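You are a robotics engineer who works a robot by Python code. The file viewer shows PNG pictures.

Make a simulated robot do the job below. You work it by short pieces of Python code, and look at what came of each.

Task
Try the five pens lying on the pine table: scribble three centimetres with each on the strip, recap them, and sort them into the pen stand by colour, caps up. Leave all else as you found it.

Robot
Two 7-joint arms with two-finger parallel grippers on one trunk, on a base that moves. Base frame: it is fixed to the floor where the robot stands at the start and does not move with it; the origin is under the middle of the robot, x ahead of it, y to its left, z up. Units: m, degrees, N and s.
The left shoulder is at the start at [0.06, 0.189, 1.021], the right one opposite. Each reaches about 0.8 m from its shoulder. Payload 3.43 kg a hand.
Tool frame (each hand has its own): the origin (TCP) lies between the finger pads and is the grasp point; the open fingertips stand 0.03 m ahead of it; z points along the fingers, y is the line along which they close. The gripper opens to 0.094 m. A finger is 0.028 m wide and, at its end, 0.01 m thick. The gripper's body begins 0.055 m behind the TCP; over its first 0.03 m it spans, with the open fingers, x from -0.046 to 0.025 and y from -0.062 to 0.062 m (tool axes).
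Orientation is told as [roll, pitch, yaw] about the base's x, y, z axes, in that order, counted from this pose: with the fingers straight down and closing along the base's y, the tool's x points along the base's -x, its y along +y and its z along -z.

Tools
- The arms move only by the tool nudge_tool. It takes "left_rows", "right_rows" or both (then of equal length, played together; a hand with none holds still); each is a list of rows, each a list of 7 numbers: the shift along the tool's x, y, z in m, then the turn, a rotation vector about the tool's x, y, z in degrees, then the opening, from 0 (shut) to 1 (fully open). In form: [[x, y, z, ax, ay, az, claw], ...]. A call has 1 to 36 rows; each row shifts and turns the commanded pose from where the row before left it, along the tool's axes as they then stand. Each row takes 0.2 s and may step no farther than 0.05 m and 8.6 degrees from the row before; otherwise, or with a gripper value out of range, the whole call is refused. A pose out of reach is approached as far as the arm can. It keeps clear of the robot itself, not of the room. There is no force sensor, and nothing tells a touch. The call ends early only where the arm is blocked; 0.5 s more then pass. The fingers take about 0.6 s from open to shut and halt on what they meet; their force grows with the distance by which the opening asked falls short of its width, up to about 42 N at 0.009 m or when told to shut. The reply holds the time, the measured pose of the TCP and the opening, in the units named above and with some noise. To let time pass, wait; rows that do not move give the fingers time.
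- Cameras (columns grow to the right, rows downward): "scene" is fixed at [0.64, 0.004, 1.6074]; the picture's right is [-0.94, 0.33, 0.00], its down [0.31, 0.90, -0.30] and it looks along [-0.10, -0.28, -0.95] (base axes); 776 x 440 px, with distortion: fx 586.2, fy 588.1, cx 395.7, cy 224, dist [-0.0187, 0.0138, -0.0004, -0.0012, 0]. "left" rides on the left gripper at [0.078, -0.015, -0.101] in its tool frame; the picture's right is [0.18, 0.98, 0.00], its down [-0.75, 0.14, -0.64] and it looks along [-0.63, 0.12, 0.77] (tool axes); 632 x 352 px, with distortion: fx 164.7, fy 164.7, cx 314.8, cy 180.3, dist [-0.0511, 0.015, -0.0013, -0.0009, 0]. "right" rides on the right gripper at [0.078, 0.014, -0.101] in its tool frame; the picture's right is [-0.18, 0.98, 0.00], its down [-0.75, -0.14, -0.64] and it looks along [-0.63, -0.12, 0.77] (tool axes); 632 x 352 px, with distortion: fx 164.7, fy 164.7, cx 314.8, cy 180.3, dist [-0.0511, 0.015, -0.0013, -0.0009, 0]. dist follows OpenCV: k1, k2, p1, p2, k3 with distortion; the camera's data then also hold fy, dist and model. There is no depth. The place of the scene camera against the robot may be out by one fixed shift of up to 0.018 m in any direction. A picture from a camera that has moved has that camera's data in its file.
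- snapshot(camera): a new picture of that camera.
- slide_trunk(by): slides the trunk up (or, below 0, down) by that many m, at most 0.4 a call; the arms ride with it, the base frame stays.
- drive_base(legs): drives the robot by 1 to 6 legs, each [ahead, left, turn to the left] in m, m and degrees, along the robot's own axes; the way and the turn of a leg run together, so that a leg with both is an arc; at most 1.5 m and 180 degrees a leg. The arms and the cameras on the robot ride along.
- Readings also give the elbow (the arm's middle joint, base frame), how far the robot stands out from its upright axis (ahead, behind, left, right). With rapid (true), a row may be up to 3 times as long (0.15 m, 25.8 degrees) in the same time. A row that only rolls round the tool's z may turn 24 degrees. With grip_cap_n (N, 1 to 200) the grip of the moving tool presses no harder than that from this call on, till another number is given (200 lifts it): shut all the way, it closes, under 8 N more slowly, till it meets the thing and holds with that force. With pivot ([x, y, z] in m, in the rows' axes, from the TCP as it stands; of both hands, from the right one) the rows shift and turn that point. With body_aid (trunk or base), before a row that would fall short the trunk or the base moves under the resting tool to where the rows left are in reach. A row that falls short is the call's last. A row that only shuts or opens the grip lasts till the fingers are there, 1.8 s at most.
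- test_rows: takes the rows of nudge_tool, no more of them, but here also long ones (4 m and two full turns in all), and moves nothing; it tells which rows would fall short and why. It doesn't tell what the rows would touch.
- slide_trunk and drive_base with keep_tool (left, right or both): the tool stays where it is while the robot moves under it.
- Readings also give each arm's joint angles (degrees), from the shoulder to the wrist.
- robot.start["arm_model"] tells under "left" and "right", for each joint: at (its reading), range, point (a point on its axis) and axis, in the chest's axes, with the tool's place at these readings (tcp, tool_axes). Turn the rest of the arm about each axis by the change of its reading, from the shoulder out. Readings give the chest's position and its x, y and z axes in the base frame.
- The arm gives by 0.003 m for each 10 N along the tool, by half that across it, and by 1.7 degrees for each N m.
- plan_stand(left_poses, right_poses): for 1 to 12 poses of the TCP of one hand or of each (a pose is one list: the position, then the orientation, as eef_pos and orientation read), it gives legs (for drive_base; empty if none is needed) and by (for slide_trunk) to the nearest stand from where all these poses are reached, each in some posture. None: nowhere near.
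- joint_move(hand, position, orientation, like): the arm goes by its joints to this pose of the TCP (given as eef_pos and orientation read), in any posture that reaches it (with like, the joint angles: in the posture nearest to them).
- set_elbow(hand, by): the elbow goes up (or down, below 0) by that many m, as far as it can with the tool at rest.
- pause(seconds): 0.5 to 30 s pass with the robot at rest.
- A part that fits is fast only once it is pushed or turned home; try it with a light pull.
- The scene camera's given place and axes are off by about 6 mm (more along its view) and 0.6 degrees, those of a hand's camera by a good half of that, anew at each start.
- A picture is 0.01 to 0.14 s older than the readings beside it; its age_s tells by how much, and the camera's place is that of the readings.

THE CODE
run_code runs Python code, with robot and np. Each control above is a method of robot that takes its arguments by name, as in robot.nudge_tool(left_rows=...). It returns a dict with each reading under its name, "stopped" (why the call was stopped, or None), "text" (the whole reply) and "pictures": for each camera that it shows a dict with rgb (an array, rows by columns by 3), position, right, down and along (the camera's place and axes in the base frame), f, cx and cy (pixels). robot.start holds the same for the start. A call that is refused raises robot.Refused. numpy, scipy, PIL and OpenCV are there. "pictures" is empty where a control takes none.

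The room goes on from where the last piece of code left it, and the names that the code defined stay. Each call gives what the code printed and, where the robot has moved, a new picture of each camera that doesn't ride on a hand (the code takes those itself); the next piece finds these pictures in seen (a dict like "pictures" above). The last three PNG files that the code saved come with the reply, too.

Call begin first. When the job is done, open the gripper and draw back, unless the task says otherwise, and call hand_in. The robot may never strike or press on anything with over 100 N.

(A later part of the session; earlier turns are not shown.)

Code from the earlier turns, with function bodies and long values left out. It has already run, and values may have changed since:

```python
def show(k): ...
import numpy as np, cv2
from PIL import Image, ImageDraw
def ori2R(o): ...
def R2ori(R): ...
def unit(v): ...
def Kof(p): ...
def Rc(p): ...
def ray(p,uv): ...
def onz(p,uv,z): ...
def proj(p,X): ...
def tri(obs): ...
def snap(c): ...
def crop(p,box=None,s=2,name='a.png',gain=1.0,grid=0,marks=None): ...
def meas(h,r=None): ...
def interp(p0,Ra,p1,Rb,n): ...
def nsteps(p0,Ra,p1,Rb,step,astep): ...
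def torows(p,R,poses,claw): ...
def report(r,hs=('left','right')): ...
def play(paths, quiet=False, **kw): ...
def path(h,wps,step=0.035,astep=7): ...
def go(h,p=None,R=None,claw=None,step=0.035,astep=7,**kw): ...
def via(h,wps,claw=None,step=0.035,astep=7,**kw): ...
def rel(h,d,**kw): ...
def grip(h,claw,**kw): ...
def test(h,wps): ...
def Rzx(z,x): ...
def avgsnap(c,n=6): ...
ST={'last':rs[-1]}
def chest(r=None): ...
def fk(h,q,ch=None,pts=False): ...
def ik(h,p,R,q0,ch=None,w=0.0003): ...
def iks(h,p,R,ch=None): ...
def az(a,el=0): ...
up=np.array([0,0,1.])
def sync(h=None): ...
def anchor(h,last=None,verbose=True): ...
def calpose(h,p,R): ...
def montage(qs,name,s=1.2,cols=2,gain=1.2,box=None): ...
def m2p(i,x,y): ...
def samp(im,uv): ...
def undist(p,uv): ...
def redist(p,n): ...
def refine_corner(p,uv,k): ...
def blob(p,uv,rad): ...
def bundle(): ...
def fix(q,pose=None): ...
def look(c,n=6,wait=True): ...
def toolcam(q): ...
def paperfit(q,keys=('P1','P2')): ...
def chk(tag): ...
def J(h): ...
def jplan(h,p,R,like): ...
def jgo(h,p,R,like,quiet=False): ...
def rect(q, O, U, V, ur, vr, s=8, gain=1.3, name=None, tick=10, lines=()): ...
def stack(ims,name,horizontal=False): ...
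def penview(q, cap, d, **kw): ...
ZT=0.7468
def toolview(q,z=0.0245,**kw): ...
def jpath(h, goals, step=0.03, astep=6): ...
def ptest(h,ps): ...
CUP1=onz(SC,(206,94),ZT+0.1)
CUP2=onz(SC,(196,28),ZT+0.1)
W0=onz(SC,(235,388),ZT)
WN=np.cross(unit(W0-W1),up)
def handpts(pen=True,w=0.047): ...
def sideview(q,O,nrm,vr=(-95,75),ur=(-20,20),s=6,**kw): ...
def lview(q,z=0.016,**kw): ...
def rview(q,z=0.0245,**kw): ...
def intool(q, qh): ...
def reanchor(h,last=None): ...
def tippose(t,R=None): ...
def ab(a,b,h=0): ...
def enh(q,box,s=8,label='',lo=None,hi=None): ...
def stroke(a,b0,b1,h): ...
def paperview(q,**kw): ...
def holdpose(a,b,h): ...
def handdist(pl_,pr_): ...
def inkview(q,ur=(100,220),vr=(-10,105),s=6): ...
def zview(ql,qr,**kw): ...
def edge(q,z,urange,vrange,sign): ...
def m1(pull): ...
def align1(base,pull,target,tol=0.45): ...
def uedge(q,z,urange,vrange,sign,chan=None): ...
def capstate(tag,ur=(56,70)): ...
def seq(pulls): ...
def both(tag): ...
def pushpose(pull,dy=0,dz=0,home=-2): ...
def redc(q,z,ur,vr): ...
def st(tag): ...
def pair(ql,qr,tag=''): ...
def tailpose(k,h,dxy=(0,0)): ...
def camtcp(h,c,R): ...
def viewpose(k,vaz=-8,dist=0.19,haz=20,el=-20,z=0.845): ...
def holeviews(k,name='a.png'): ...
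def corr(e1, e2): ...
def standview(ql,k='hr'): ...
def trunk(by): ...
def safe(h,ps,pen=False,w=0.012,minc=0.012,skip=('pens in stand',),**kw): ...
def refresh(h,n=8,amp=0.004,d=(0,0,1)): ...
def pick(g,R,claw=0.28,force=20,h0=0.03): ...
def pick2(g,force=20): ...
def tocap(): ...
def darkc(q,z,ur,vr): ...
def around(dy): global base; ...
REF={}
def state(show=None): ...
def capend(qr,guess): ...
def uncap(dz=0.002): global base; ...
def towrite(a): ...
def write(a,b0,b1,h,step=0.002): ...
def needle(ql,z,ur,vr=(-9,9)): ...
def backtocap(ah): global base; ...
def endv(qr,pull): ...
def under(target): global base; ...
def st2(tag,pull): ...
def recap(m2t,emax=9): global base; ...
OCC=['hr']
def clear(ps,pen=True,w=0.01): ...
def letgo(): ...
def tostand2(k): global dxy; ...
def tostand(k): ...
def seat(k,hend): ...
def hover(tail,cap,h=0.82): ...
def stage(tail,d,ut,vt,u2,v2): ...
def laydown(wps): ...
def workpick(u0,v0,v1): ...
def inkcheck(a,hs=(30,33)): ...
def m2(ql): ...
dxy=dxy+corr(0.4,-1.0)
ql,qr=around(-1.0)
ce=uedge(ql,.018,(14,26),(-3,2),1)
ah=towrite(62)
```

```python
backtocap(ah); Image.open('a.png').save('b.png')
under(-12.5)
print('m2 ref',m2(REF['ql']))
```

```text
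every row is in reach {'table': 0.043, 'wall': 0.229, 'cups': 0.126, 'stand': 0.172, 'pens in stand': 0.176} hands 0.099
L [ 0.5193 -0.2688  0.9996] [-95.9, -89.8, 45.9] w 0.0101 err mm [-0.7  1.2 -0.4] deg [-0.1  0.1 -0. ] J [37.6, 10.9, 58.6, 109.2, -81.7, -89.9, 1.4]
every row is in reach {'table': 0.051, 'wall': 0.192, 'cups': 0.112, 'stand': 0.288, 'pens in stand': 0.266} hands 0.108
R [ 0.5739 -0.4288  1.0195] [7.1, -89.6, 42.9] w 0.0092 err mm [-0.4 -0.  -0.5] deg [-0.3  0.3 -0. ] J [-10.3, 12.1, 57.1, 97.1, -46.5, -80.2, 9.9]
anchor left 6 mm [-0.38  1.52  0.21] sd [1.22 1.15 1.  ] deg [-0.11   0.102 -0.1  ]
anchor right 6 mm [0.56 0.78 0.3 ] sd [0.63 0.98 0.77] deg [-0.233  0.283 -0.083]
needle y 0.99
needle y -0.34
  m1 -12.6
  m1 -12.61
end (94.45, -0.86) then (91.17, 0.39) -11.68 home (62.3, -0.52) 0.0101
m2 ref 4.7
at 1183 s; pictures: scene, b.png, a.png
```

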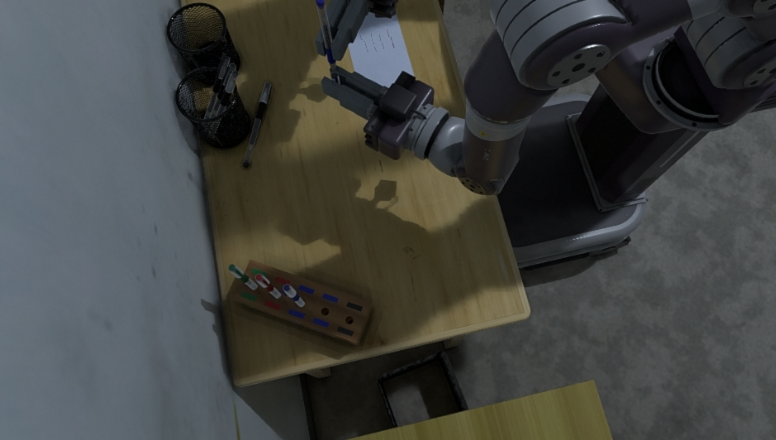

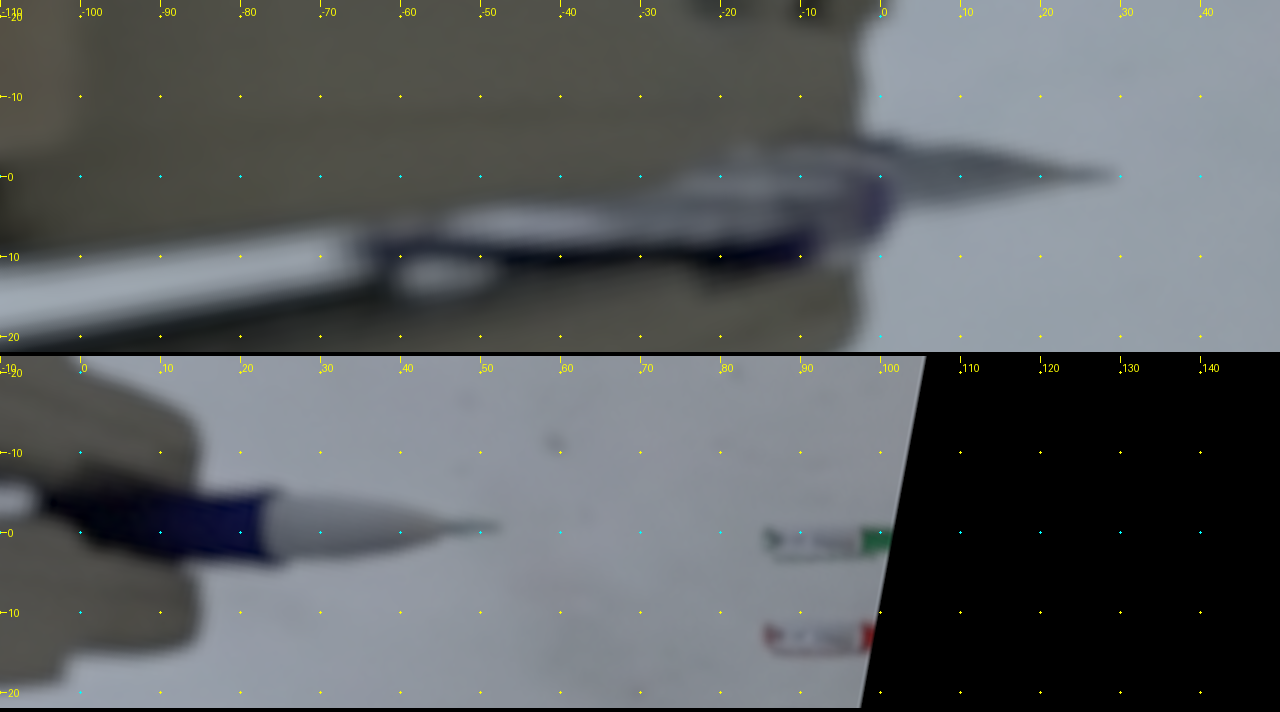

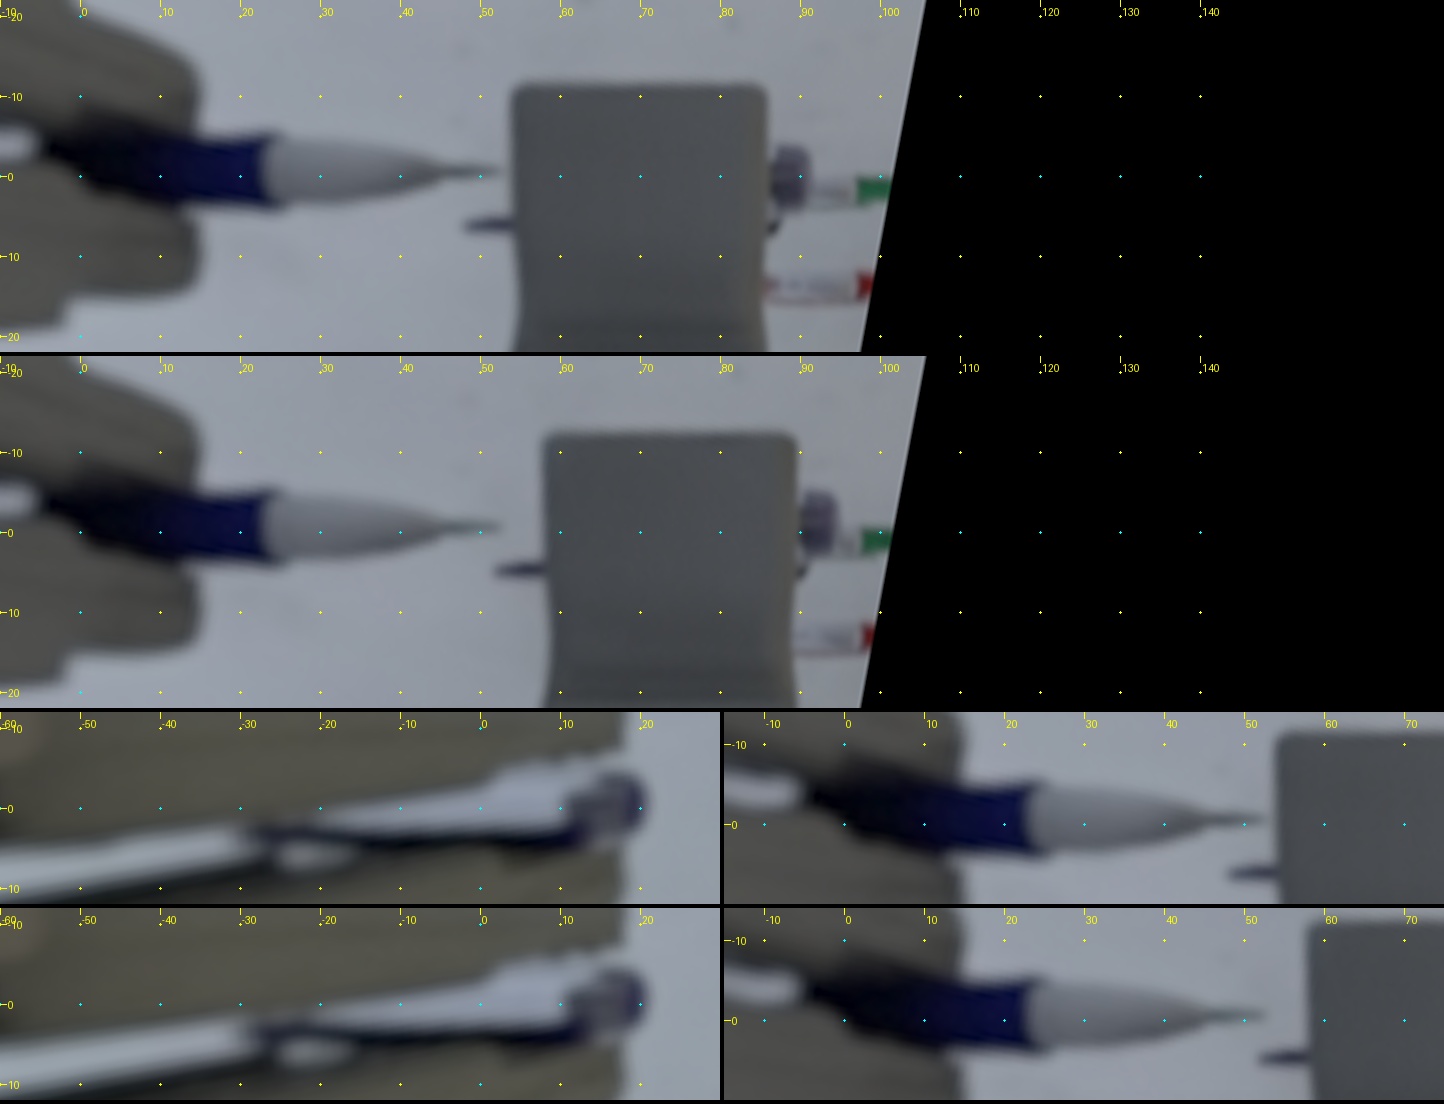

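```python
recap(4.7)
```

```text
18 end 79.58 endv 0.27 m2 3.06 z 0.9408 1.0007 w 0.0101
18 end 79.54 endv -0.82 m2 3.04 z 0.9413 1.0007 w 0.0101
12 end 74.69 endv -2.06 m2 4.47 z 0.9445 1.0007 w 0.0101
12 end 74.77 endv -0.23 m2 4.61 z 0.9453 1.0007 w 0.0101
6 end 68.85 endv -0.91 m2 4.5 z 0.9507 1.0007 w 0.0101
3 end 65.23 endv -0.27 m2 4.16 z 0.954 1.0007 w 0.0101
3 end 65.13 endv -0.33 m2 4.4 z 0.954 1.0007 w 0.0101
push 0 end 61.92 endv -0.92 m2 4.43 z 0.9566 1.0011 w 0.0101
push 3 end 61.75 endv -0.68 m2 4.83 z 0.9606 1.0013 w 0.0101
push 6 end 61.8 endv -0.59 m2 4.83 z 0.9618 1.0033 w 0.0101
push 9 end 61.72 endv -0.65 m2 4.77 z 0.9631 1.0058 w 0.0101
push 3 end 61.84 endv -0.64 m2 4.85 z 0.9595 1.0019 w 0.0101
push 0 end 62.23 endv -0.6 m2 4.55 z 0.9585 0.9992 w 0.0101
push -1 end 62.23 endv -0.66 m2 4.61 z 0.9572 0.9989 w 0.0101
push -2 end 62.25 endv -0.67 m2 4.61 z 0.9568 0.9986 w 0.0101
push 0 end 62.24 endv -0.5 m2 4.66 z 0.9584 1.0006 w 0.0101
at 1206 s; pictures: scene, a.png
```

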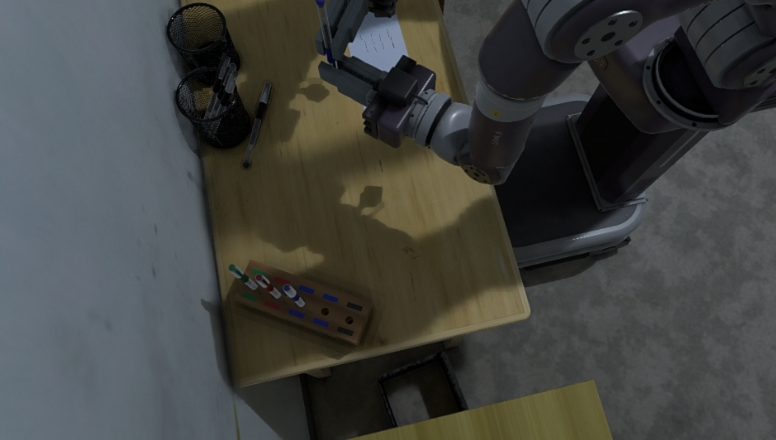

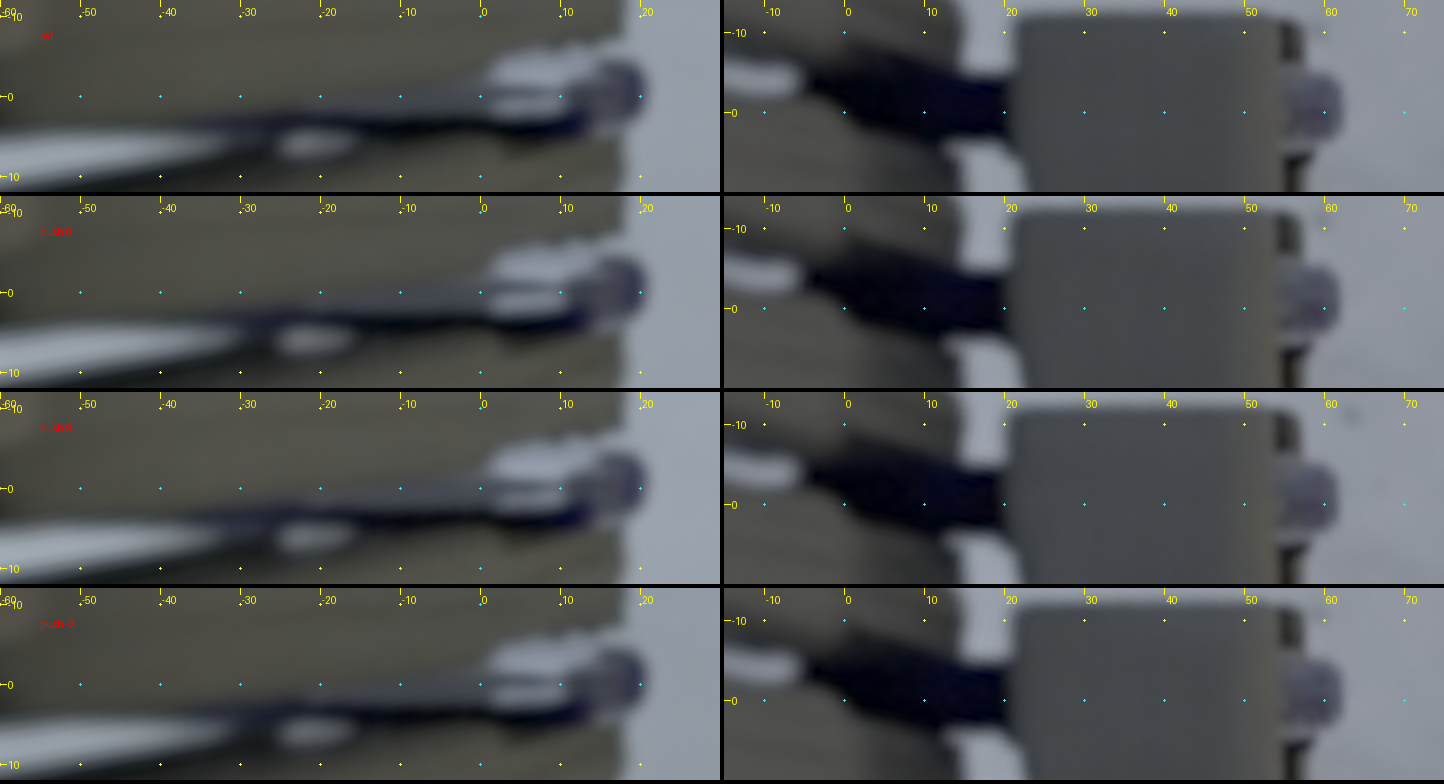

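```python
letgo(); tostand('hb2')
```

```text
end 62.24
every row is in reach {'table': 0.117, 'wall': 0.248, 'cups': 0.204, 'stand': 0.171, 'pens in stand': 0.186} hands 0.04
L [ 0.5202 -0.0477  1.06  ] [-1.4, -79.9, -33.8] w 0.0331 err mm [0.2 2.3 0. ] deg [-0.1  0.2 -0.2] J [67.5, 12.5, 40.9, 98.4, -100.5, -84.2, 28.3]
chest 1.0978 -> [0.1124, -0.4138, 1.0072]
L [ 0.5188 -0.0466  0.9671] [-1.1, -79.9, -34.0] w 0.0331 err mm [-1.2  3.4 -0.1] deg [-0.1  0.2 -0.1] J [67.4, 12.2, 42.3, 97.3, -100.5, -84.2, 28.2]
R [ 0.5571 -0.429   0.9969] [-179.8, -89.7, -130.1] w 0.0091 err mm [ 2.8 -0.2 -0.3] deg [ 0.2 -0.2  0.1] J [-10.3, -1.0, 53.5, 106.2, -47.9, -75.8, 15.6]
every row is in reach {'table': 0.084, 'wall': 0.127, 'cups': 0.107, 'stand': 0.039, 'pens in stand': 0.014} hands 0.132
R [ 0.6868 -0.1747  0.9199] [-178.8, 89.7, 59.3] w 0.0091 err mm [ 0.8  2.2 -0.7] deg [ 0.3 -0.2  0.1] J [-37.0, 48.7, 42.2, 42.4, -36.5, -50.1, -154.4]
anchor right 6 mm [1.19 1.22 0.59] sd [0.65 0.35 0.79] deg [ 0.379 -0.057  0.133]
R [ 0.6866 -0.1764  0.8908] [-3.5, 89.9, -125.2] w 0.0091 err mm [0.6 0.5 0.2] deg [-0.1  0.1  0.3] J [-36.9, 52.6, 42.2, 40.5, -36.0, -51.3, -155.6]
every row is in reach {'table': 0.066, 'wall': 0.199, 'cups': 0.35, 'stand': 0.072, 'pens in stand': 0.117} hands 0.053
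L [ 0.6216 -0.0731  0.8824] [0.4, -70.0, 19.9] w 0.0024 err mm [-0.   1.9 -0.4] deg [0.1 0.  0.3] J [26.0, 8.0, 56.4, 104.7, 0.3, -59.2, -0.2]
at 1232 s; pictures: scene, c.png, a.png
```

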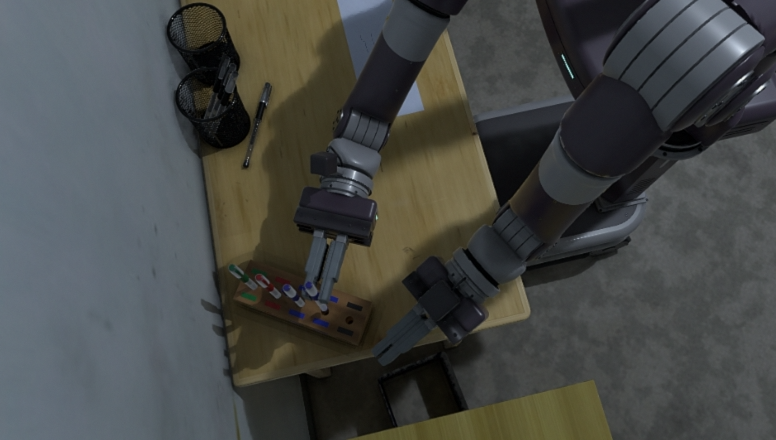

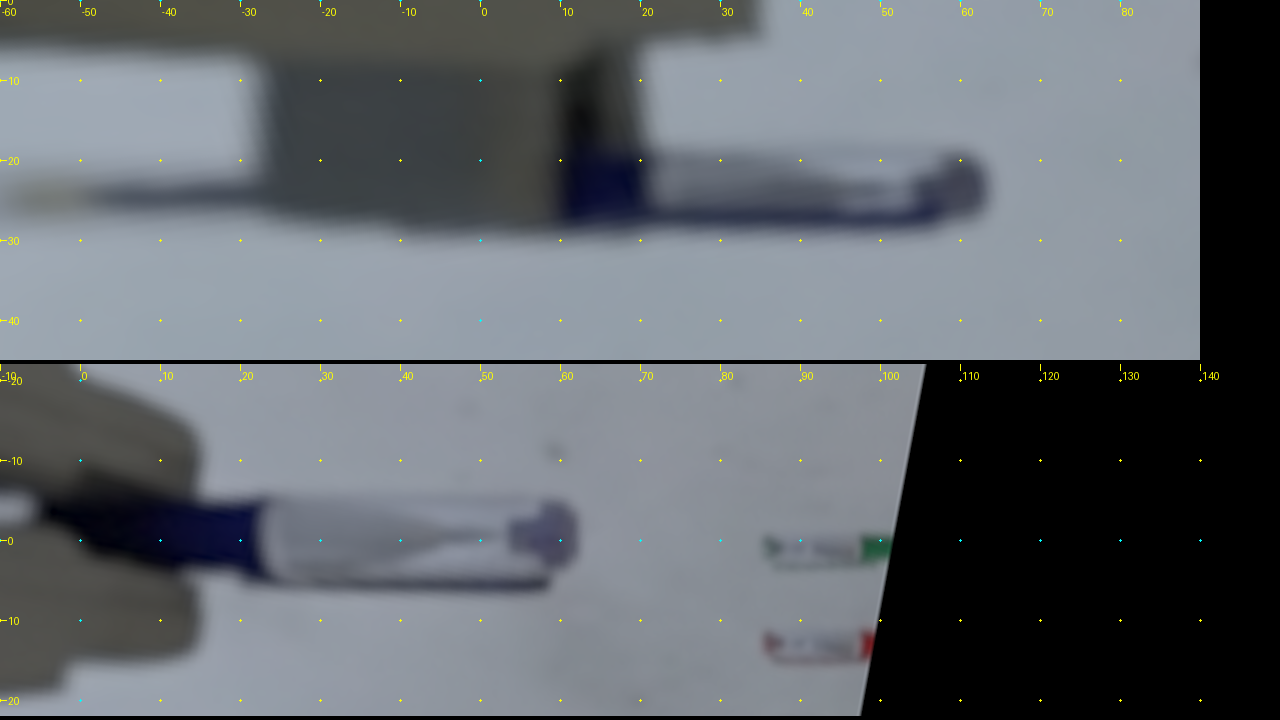

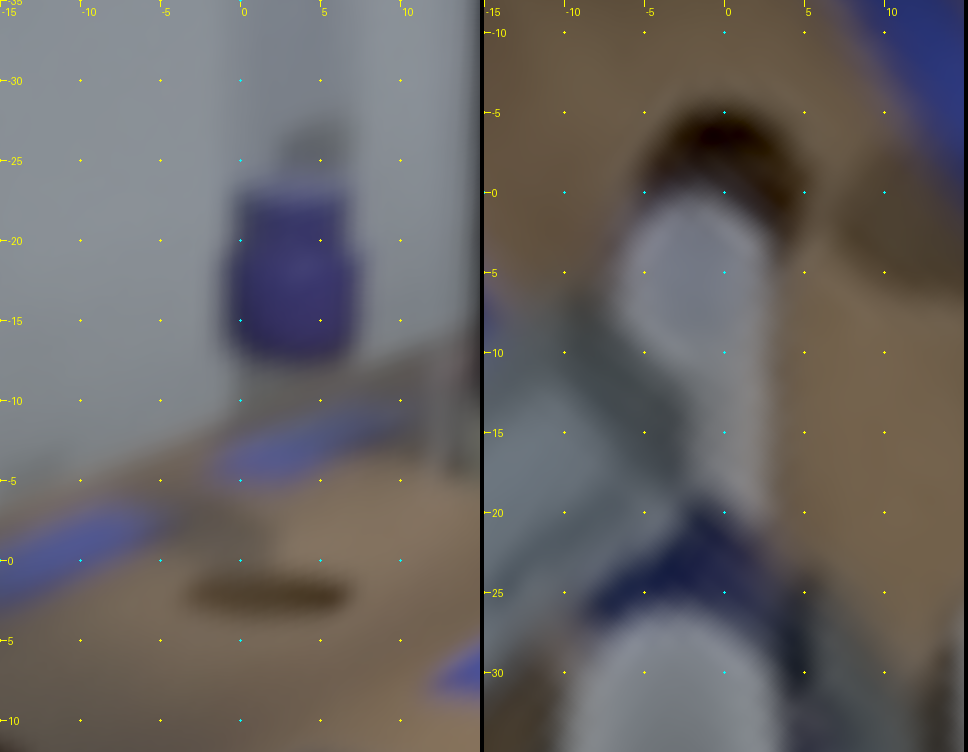

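```python
k='hb2'
dxy=dxy+corr(1.4,-1.9); print(dxy); go('right',tailpose(k,-1,dxy),step=0.0015); holeviews(k)
```

```text
[0.0016 0.0012]
R [ 0.6897 -0.1763  0.8798] [-1.0, 89.8, -122.9] w 0.0091 err mm [ 2.1 -0.6  0.2] deg [-0.2  0.1  0.1] J [-36.9, 56.2, 42.3, 36.5, -36.1, -51.1, -155.5]
at 1235 s; pictures: scene, a.png
```

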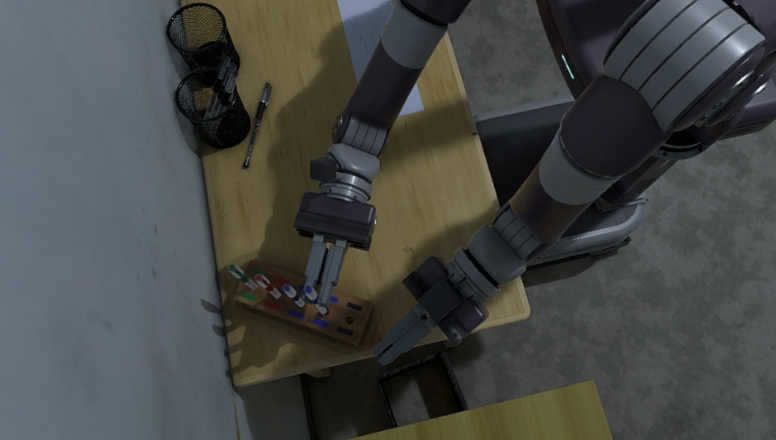

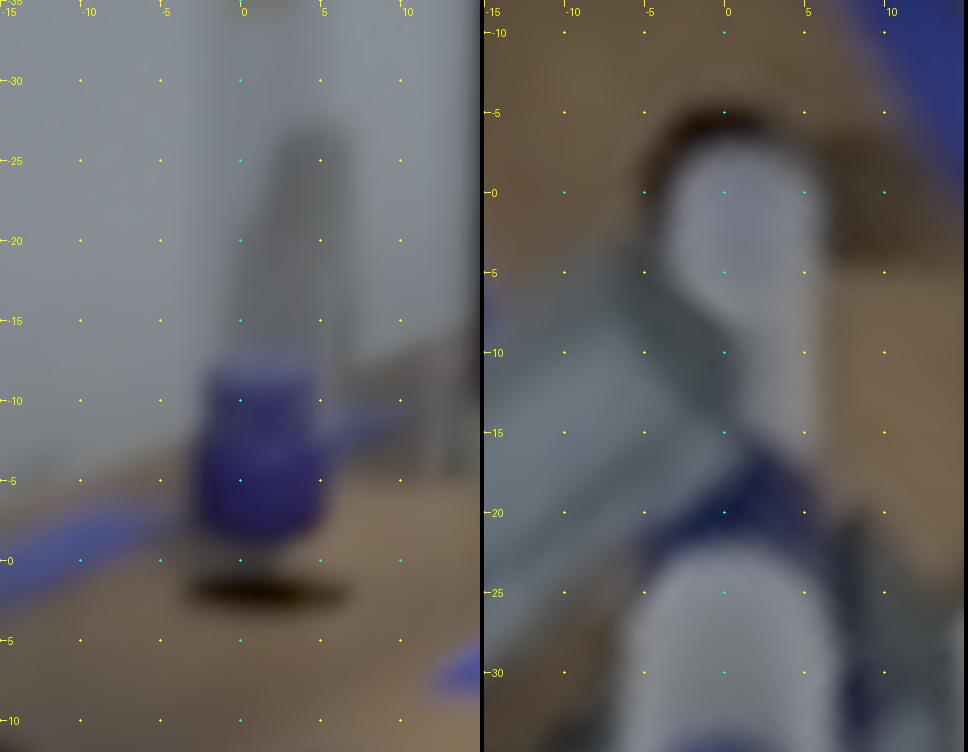

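```python
dxy=dxy+corr(-0.6,1.3); print(dxy); go('right',tailpose(k,-1,dxy),step=0.001); go('right',tailpose(k,-8,dxy),step=0.001); holeviews(k)
```

```text
[0.0004 0.0008]
R [ 0.6869 -0.1768  0.8795] [-9.7, 89.7, -131.5] w 0.0091 err mm [ 0.5 -0.7 -0.1] deg [-0.2  0.2  0.2] J [-37.0, 55.6, 43.1, 37.0, -35.8, -51.4, -155.9]
R [ 0.6881 -0.1777  0.8713] [-5.7, 89.8, -127.5] w 0.0091 err mm [ 1.7 -1.6 -1.3] deg [-0.2  0.1  0.2] J [-36.9, 57.4, 42.3, 36.0, -35.9, -51.5, -155.8]
at 1238 s; pictures: scene, a.png
```

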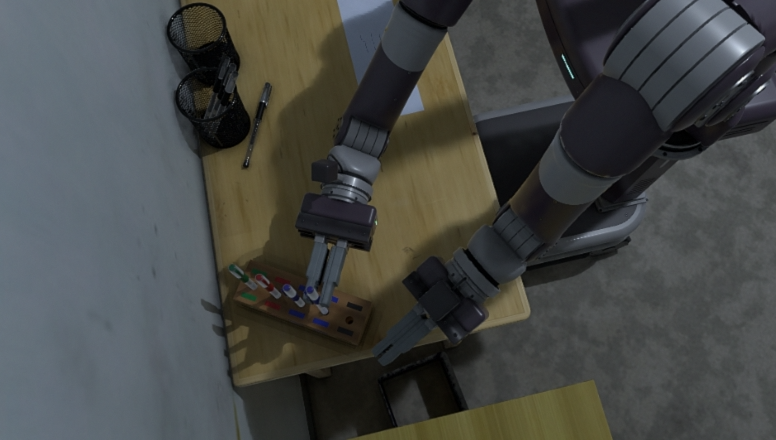

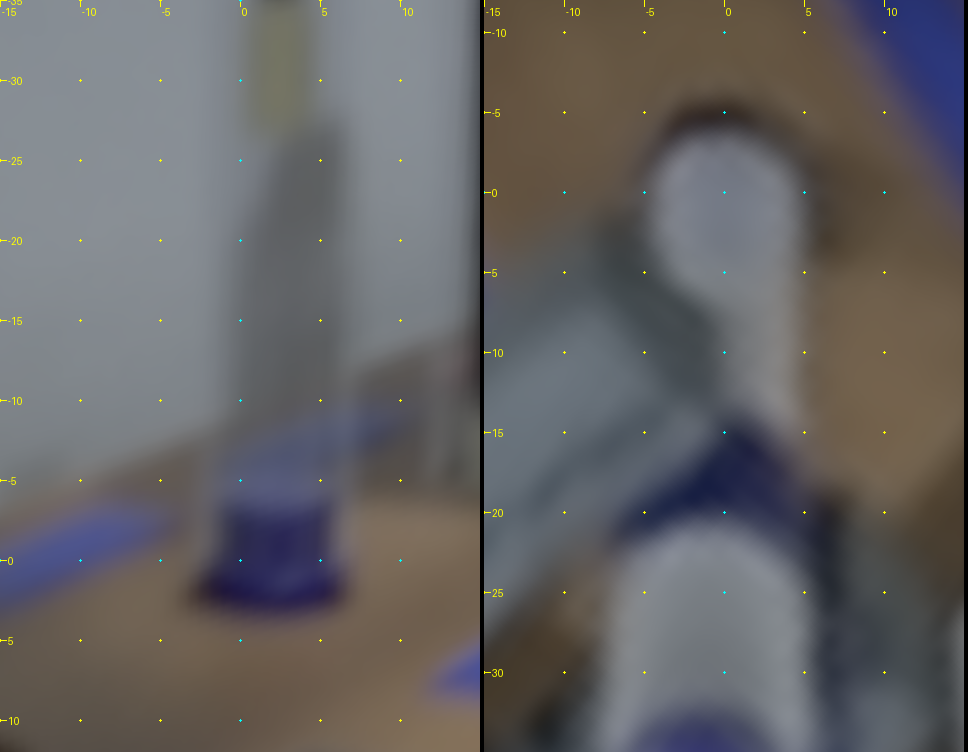

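```python
dxy=dxy+corr(0.5,-0.8); seat(k,-33); print(OCC)
```

```text
R [ 0.6867 -0.1745  0.8469] [-4.3, 89.8, -126.2] w 0.0091 err mm [-0.4  1.2 -0.7] deg [-0.2  0.1  0.1] J [-37.0, 62.1, 41.2, 33.5, -35.2, -52.3, -156.8]
R [ 0.6875 -0.1764  0.8478] [67.6, 89.4, -54.2] w 0.0174 err mm [ 0.4 -0.7  0.2] deg [-0.5 -0.4  0.2] J [-37.0, 62.3, 41.1, 33.2, -35.3, -52.3, -157.1]
every row is in reach {'table': 0.066, 'wall': 0.147, 'cups': 0.072, 'stand': 0.057, 'pens in stand': 0.035} hands 0.173
R [ 0.6202 -0.3794  0.9498] [59.7, 89.5, -62.1] w 0.0174 err mm [ 0.2  0.6 -0.2] deg [-0.4 -0.2  0.2] J [-14.3, 12.3, 66.1, 70.9, -54.1, -70.6, -156.0]
chest 1.0139 -> [0.1118, -0.412, 1.0948]
L [ 0.52   -0.0471  1.0531] [-1.0, -79.9, -33.9] w 0.0024 err mm [0.  2.9 0. ] deg [-0.1  0.2  0.1] J [67.4, 13.0, 41.6, 97.9, -100.2, -84.0, 27.5]
R [ 0.6208 -0.3805  1.0341] [61.4, 89.5, -60.4] w 0.0174 err mm [ 0.8 -0.5  1. ] deg [-0.4 -0.2  0.2] J [-14.3, 12.1, 65.8, 71.2, -54.2, -70.6, -155.8]
['hr', 'hg', 'hb1', 'hb2']
at 1251 s; pictures: scene, b.png
```

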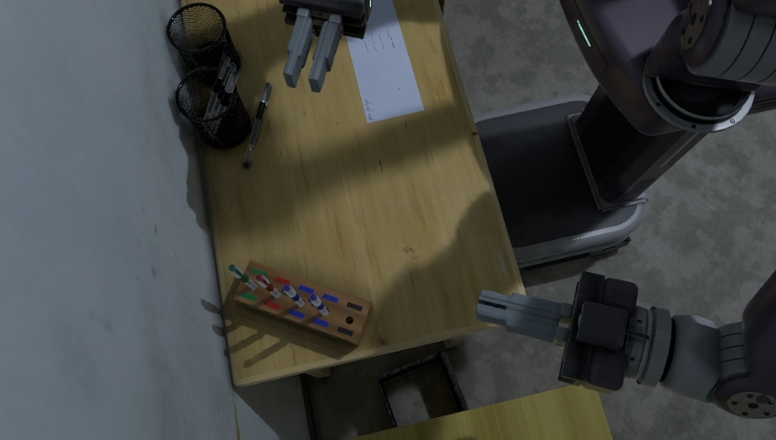

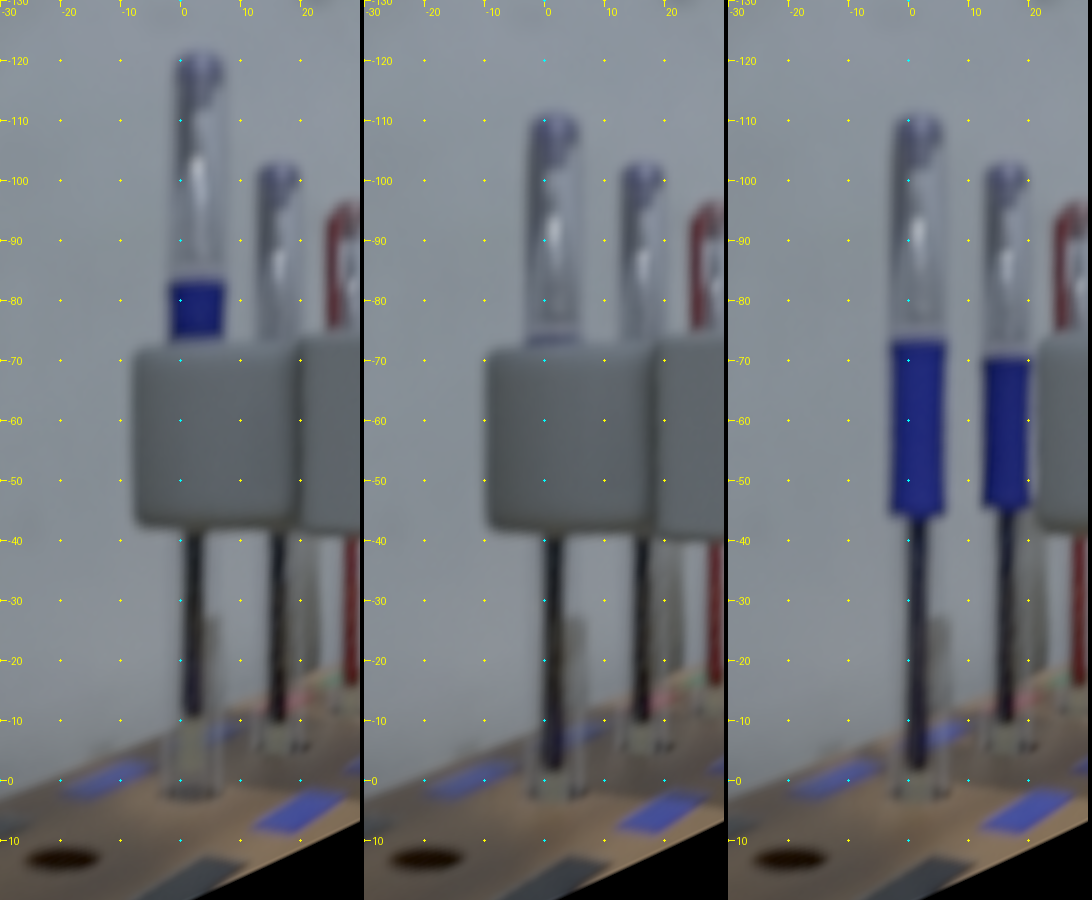

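```python
import inspect
ps=jpath('right',[[-18,12,50,100,0,-65,-40],[-8,10,28,112,0,20,-10],([0.56,-0.70,0.88],ori2R([0,0,-7]),[10,30,25,90,0,35,-10])]); safe('right',ps); refresh('right',6,0.003)
print(W0,WN,CUP1,CUP2)
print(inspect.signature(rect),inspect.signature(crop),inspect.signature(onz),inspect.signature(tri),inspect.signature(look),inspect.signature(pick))
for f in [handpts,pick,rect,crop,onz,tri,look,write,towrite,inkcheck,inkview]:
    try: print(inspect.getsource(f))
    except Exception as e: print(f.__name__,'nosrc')
```

```text
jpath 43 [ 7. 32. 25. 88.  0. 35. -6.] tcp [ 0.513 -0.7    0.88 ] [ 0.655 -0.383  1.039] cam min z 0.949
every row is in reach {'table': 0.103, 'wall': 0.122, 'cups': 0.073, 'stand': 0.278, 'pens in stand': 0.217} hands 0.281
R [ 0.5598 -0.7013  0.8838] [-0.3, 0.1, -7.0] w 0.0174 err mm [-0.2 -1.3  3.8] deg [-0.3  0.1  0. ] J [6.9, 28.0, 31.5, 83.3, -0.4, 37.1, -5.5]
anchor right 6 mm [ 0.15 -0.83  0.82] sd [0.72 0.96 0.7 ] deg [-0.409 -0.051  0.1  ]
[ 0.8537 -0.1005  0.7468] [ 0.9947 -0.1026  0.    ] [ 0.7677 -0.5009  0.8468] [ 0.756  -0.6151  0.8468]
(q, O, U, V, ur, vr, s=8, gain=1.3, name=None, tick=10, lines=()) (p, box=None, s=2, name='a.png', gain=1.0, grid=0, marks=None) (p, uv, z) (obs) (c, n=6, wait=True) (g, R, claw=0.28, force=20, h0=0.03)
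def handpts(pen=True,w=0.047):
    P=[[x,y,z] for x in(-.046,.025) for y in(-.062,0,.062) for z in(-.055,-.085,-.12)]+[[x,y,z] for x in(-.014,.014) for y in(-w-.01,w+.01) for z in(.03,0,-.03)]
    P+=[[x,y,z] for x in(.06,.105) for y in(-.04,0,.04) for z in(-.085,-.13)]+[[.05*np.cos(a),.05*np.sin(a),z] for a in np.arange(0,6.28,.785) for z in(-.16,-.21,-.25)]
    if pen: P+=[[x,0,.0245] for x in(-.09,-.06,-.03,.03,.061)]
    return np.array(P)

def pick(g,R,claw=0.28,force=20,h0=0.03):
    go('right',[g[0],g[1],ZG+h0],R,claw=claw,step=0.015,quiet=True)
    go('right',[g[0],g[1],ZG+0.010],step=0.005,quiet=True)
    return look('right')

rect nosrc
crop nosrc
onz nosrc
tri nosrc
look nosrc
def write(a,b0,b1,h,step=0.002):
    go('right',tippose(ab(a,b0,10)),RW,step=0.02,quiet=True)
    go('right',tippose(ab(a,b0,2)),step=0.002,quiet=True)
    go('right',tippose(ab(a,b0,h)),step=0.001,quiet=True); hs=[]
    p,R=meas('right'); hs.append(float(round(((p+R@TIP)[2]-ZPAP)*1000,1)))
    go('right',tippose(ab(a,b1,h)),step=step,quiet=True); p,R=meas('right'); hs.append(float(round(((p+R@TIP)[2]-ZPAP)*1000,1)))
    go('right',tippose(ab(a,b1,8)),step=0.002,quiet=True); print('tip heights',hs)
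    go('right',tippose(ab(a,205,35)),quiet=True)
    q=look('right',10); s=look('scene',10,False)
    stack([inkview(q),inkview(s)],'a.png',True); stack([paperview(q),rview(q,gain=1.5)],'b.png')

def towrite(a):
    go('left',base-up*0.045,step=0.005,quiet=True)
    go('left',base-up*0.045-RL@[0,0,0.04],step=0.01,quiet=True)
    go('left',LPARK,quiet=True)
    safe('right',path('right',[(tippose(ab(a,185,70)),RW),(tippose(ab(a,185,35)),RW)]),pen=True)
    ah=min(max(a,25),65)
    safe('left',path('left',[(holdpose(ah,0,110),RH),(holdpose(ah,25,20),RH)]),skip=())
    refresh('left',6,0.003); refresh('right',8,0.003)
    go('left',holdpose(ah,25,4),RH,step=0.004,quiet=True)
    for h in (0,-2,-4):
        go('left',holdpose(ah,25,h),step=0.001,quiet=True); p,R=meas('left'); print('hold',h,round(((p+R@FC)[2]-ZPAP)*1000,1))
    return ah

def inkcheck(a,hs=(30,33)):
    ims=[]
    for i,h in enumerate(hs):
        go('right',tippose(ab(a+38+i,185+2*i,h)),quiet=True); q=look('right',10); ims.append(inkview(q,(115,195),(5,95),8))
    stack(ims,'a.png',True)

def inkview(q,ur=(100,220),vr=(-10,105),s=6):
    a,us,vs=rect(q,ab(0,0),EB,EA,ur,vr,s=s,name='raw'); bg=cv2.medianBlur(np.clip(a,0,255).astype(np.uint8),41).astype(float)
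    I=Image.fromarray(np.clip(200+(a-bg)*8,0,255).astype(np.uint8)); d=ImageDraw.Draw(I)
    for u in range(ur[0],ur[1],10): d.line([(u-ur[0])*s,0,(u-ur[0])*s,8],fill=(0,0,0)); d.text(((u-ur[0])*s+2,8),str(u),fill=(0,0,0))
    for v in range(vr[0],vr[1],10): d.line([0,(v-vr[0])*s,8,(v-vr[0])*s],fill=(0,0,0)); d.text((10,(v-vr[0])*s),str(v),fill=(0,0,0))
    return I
at 1266 s; pictures: scene
```

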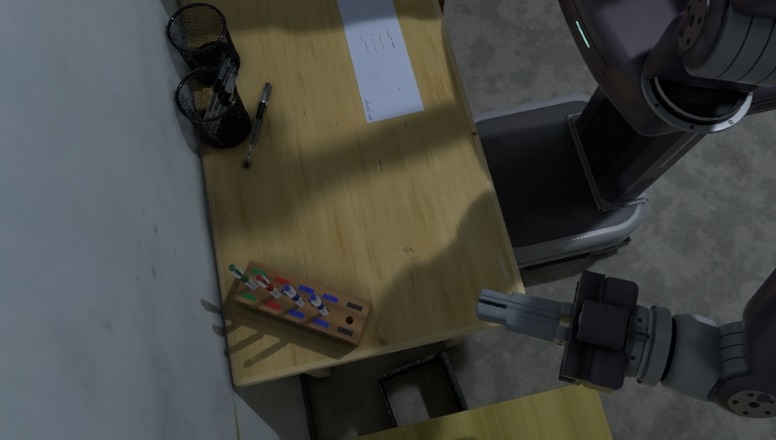

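```python
Q=[]
for p,y in [([0.61,-0.62,0.85],10),([0.62,-0.53,0.85],-25),([0.60,-0.45,0.85],-30)]:
    safe('right',path('right',[(p,ori2R([0,0,y]))]),skip=()); Q.append(look('right',8))
ims=[Image.fromarray(np.clip(np.array(q['rgb'],float)*1.5,0,255).astype(np.uint8)).crop((120,0,520,300)).resize((1200,900),Image.BICUBIC) for q in Q]
for im,n in zip(ims,'abc'): im.save(n+'.png')
```

```text
every row is in reach {'table': 0.073, 'wall': 0.128, 'cups': 0.067, 'stand': 0.343, 'pens in stand': 0.35} hands 0.49
R [ 0.6098 -0.619   0.853 ] [0.0, -0.2, 10.0] w 0.0174 err mm [-0.2  1.   3. ] deg [ 0.  -0.2  0. ] J [-4.5, 38.8, 28.6, 73.1, 0.1, 39.2, -11.6]
every row is in reach {'table': 0.073, 'wall': 0.125, 'cups': 0.024, 'stand': 0.278, 'pens in stand': 0.281} hands 0.376
R [ 0.6203 -0.5283  0.8514] [0.1, -0.1, -25.2] w 0.0174 err mm [0.3 1.7 1.4] deg [ 0.  -0.1 -0.2] J [-15.4, 41.9, 26.6, 69.5, 0.1, 41.7, 34.6]
every row is in reach {'table': 0.073, 'wall': 0.133, 'cups': 0.038, 'stand': 0.224, 'pens in stand': 0.221} hands 0.29
R [ 0.598  -0.4481  0.8522] [0.3, -0.2, -30.1] w 0.0174 err mm [-2.   1.9  2.2] deg [ 0.2 -0.3 -0.1] J [-25.4, 41.5, 26.7, 70.0, 0.2, 41.4, 49.4]
at 1271 s; pictures: scene, a.png, b.png, c.png
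```

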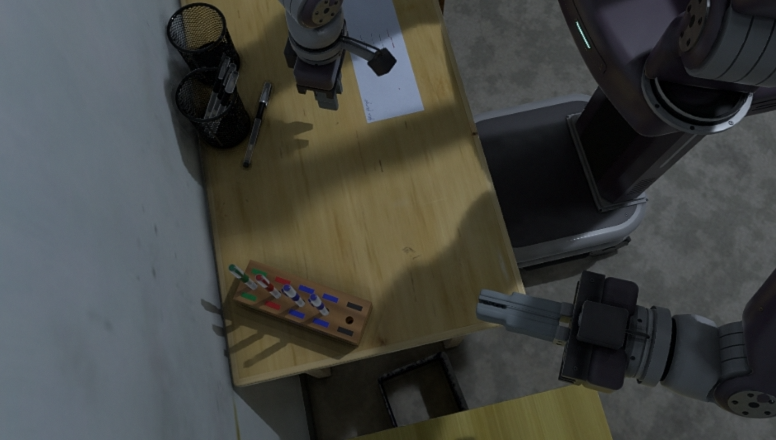

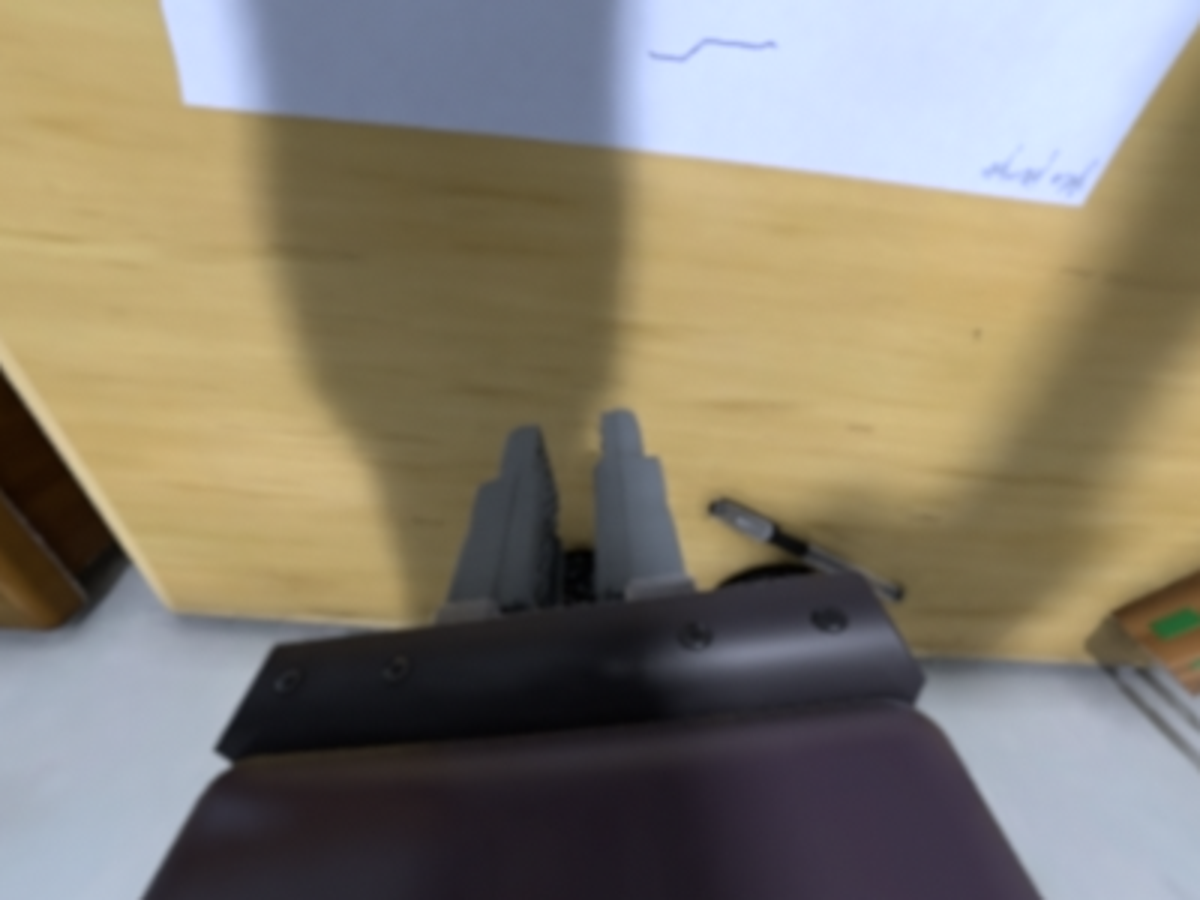

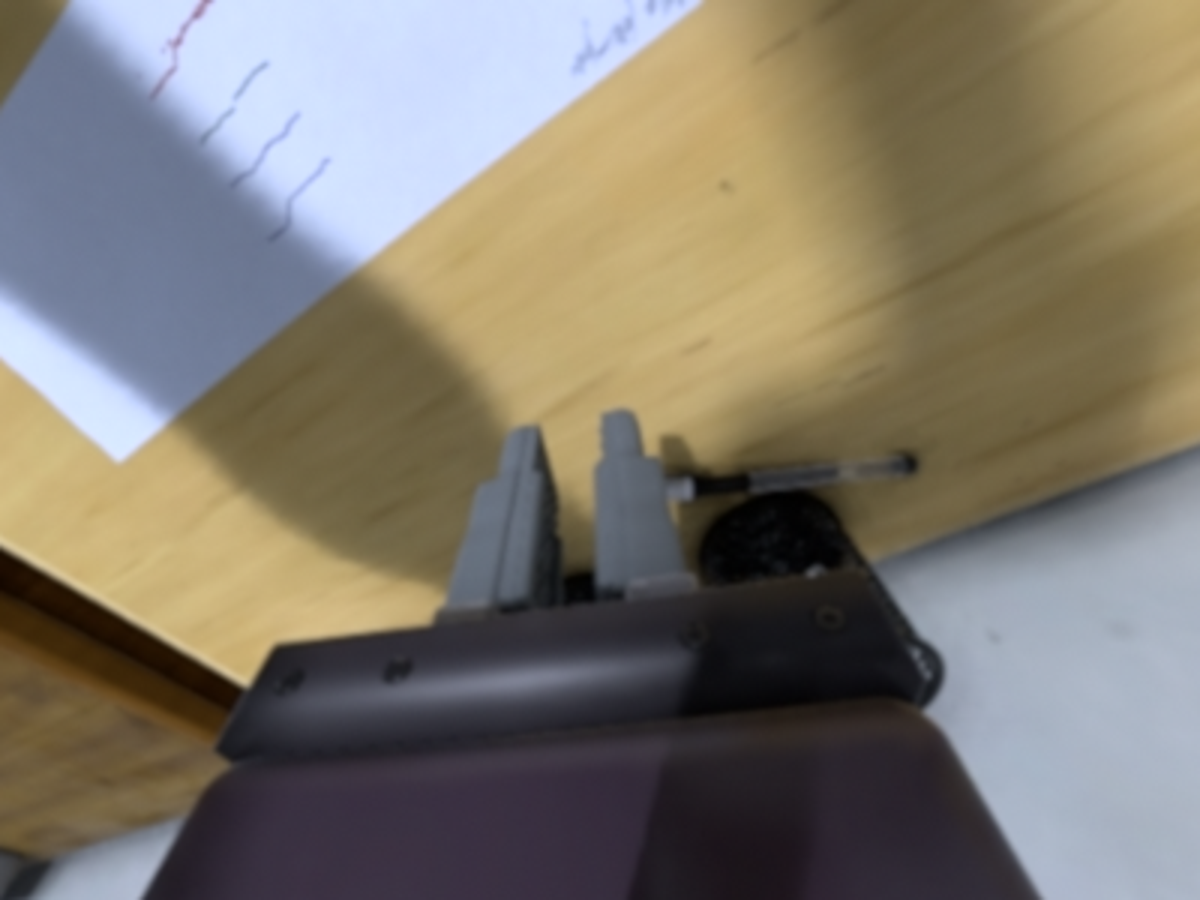

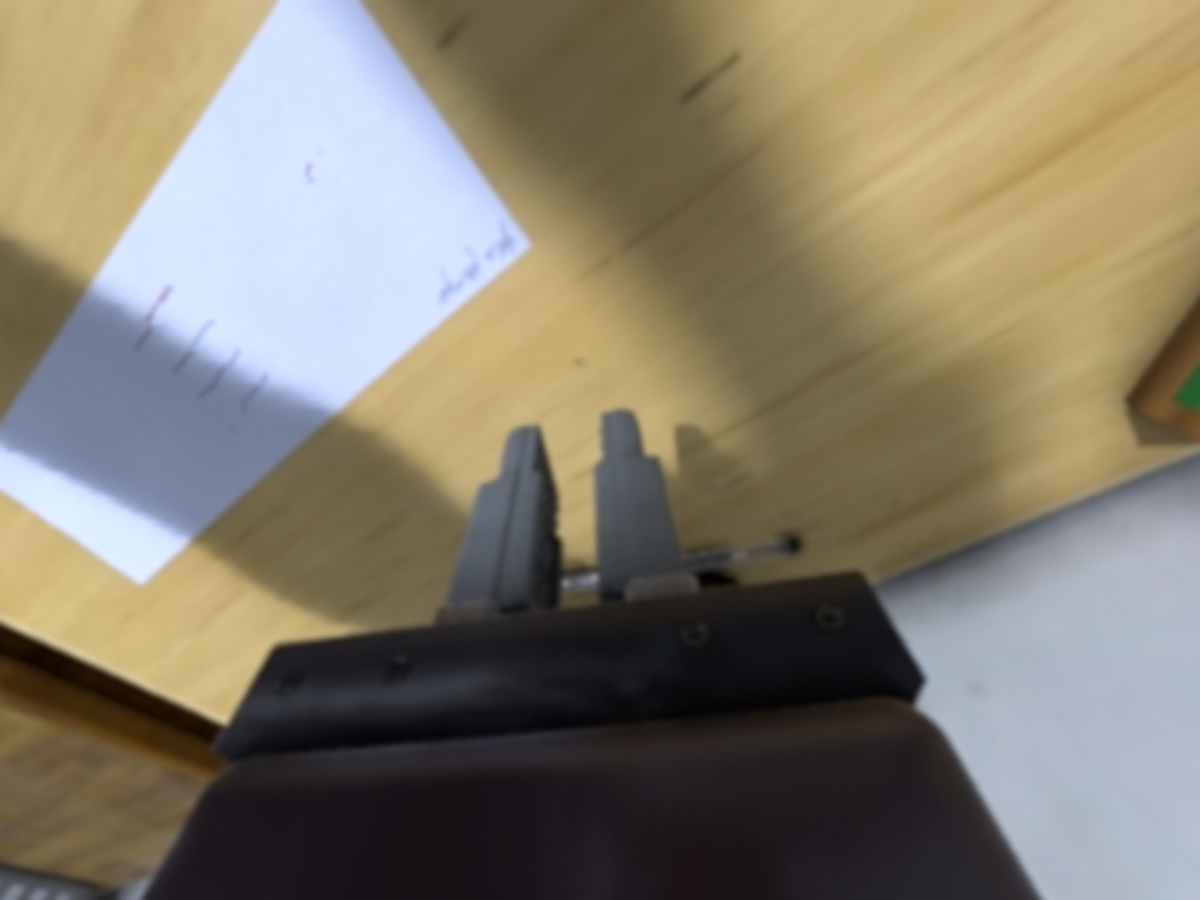

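```python
def px(x,y): return (120+x/3-1/3,y/3-1/3)
zc=ZT+0.0048
print('cap',onz(Q[0],px(709,504),zc),'tail',onz(Q[0],px(903,598),zc),onz(Q[1],px(917,463),zc),onz(Q[2],px(802,543),zc))
s=look('scene',10,False)
print(onz(s,(267.5,82),zc),onz(s,(245,167),zc))
TK=np.array([0.755,-0.418,zc]); CK=np.array([0.682,-0.553,zc]); dk=unit(CK-TK)
stack([penview(q,CK,dk) for q in Q[:2]]+[penview(s,CK,dk)],'a.png')
crop(s,(150,0,330,180),6,'b.png',2.0)
def dense(w):
    P=[[x,y,z] for x in np.linspace(-.046,.025,6) for y in np.linspace(-.062,.062,9) for z in(-.055,-.07,-.085,-.10,-.12)]
    P+=[[x,y*(w+t),z] for x in(-.014,0,.014) for y in(-1,1) for t,z in((.01,.03),(.012,.01),(.015,0),(.015,-.03),(.015,-.05))]
    P+=[[x,y,z] for x in(.06,.08,.105) for y in(-.02,0.01,.04) for z in(-.085,-.13)]+[[.05*np.cos(a),.05*np.sin(a),z] for a in np.arange(0,6.28,.785) for z in(-.16,-.21,-.25)]
    return np.array(P)
def clear2(p,R,w):
    X=p+dense(w)@R.T
    def cyl(c,r,top): return float(np.hypot(np.maximum(np.hypot(*(X[:,:2]-c[:2]).T)-r,0),np.maximum(X[:,2]-top,0)).min())
    return np.round([cyl(CUP1,.043,ZT+.10),cyl(CUP2,.043,ZT+.10),cyl(np.array([.73,-.51]),.02,ZT+.14),X[:,2].min()-ZT],3)
def hookpose(A,t,u=0.02,gap=0.009,h=0.0015,w=0.047):
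    f=az(A); tt=np.radians(t); z=f*np.sin(tt)-up*np.cos(tt); x=-f*np.cos(tt)-up*np.sin(tt); R=Rzx(z,x)
    r=np.cross(f,up); c=CK-dk*u+r*(gap-w); c[2]=ZT+h
    return c-R@[0.014,0,0.03],R
for A in (35,45,55):
    for t in (15,25,35):
        p,R=hookpose(A,t); print(A,t,p.round(3),clear2(p,R,0.047),iks('right',p,R)[:1])
```

```text
cap [ 0.6814 -0.5534  0.7516] tail [ 0.7562 -0.4182  0.7516] [ 0.7551 -0.4196  0.7516] [ 0.7545 -0.4181  0.7516]
[ 0.6823 -0.5522  0.7516] [ 0.7551 -0.4184  0.7516]
35 15 [ 0.674 -0.501  0.781] [0.004 0.035 0.    0.001] [array([ -15.,   59.,   17.,   68., -163.,  -23.,  139.])]
35 25 [ 0.67  -0.504  0.781] [0.014 0.035 0.007 0.001] [array([ -13.,   53.,   25.,   73., -119.,  -13.,   94.])]
35 35 [ 0.665 -0.508  0.781] [0.016 0.035 0.009 0.001] [array([-10.,  53.,  25.,  81., -61., -20.,  33.])]
45 15 [ 0.669 -0.504  0.781] [0.    0.035 0.    0.001] [array([ -14.,   56.,   23.,   64., -159.,  -26.,  124.])]
45 25 [ 0.665 -0.509  0.781] [0.011 0.035 0.002 0.001] [array([ -11.,   55.,   21.,   75., -120.,  -18.,   83.])]
45 35 [ 0.661 -0.513  0.781] [0.013 0.035 0.004 0.001] [array([ -7.,  53.,  25.,  79., -81., -24.,  42.])]
55 15 [ 0.664 -0.509  0.781] [0.    0.032 0.    0.001] [array([ -12.,   56.,   25.,   62., -156.,  -29.,  112.])]
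55 25 [ 0.66  -0.514  0.781] [0.009 0.032 0.    0.001] [array([  -9.,   54.,   25.,   70., -126.,  -25.,   79.])]
55 35 [ 0.657 -0.518  0.781] [0.011 0.032 0.    0.001] [array([ -5.,  55.,  25.,  75., -97., -29.,  48.])]
at 1271 s; pictures: a.png, b.png
```

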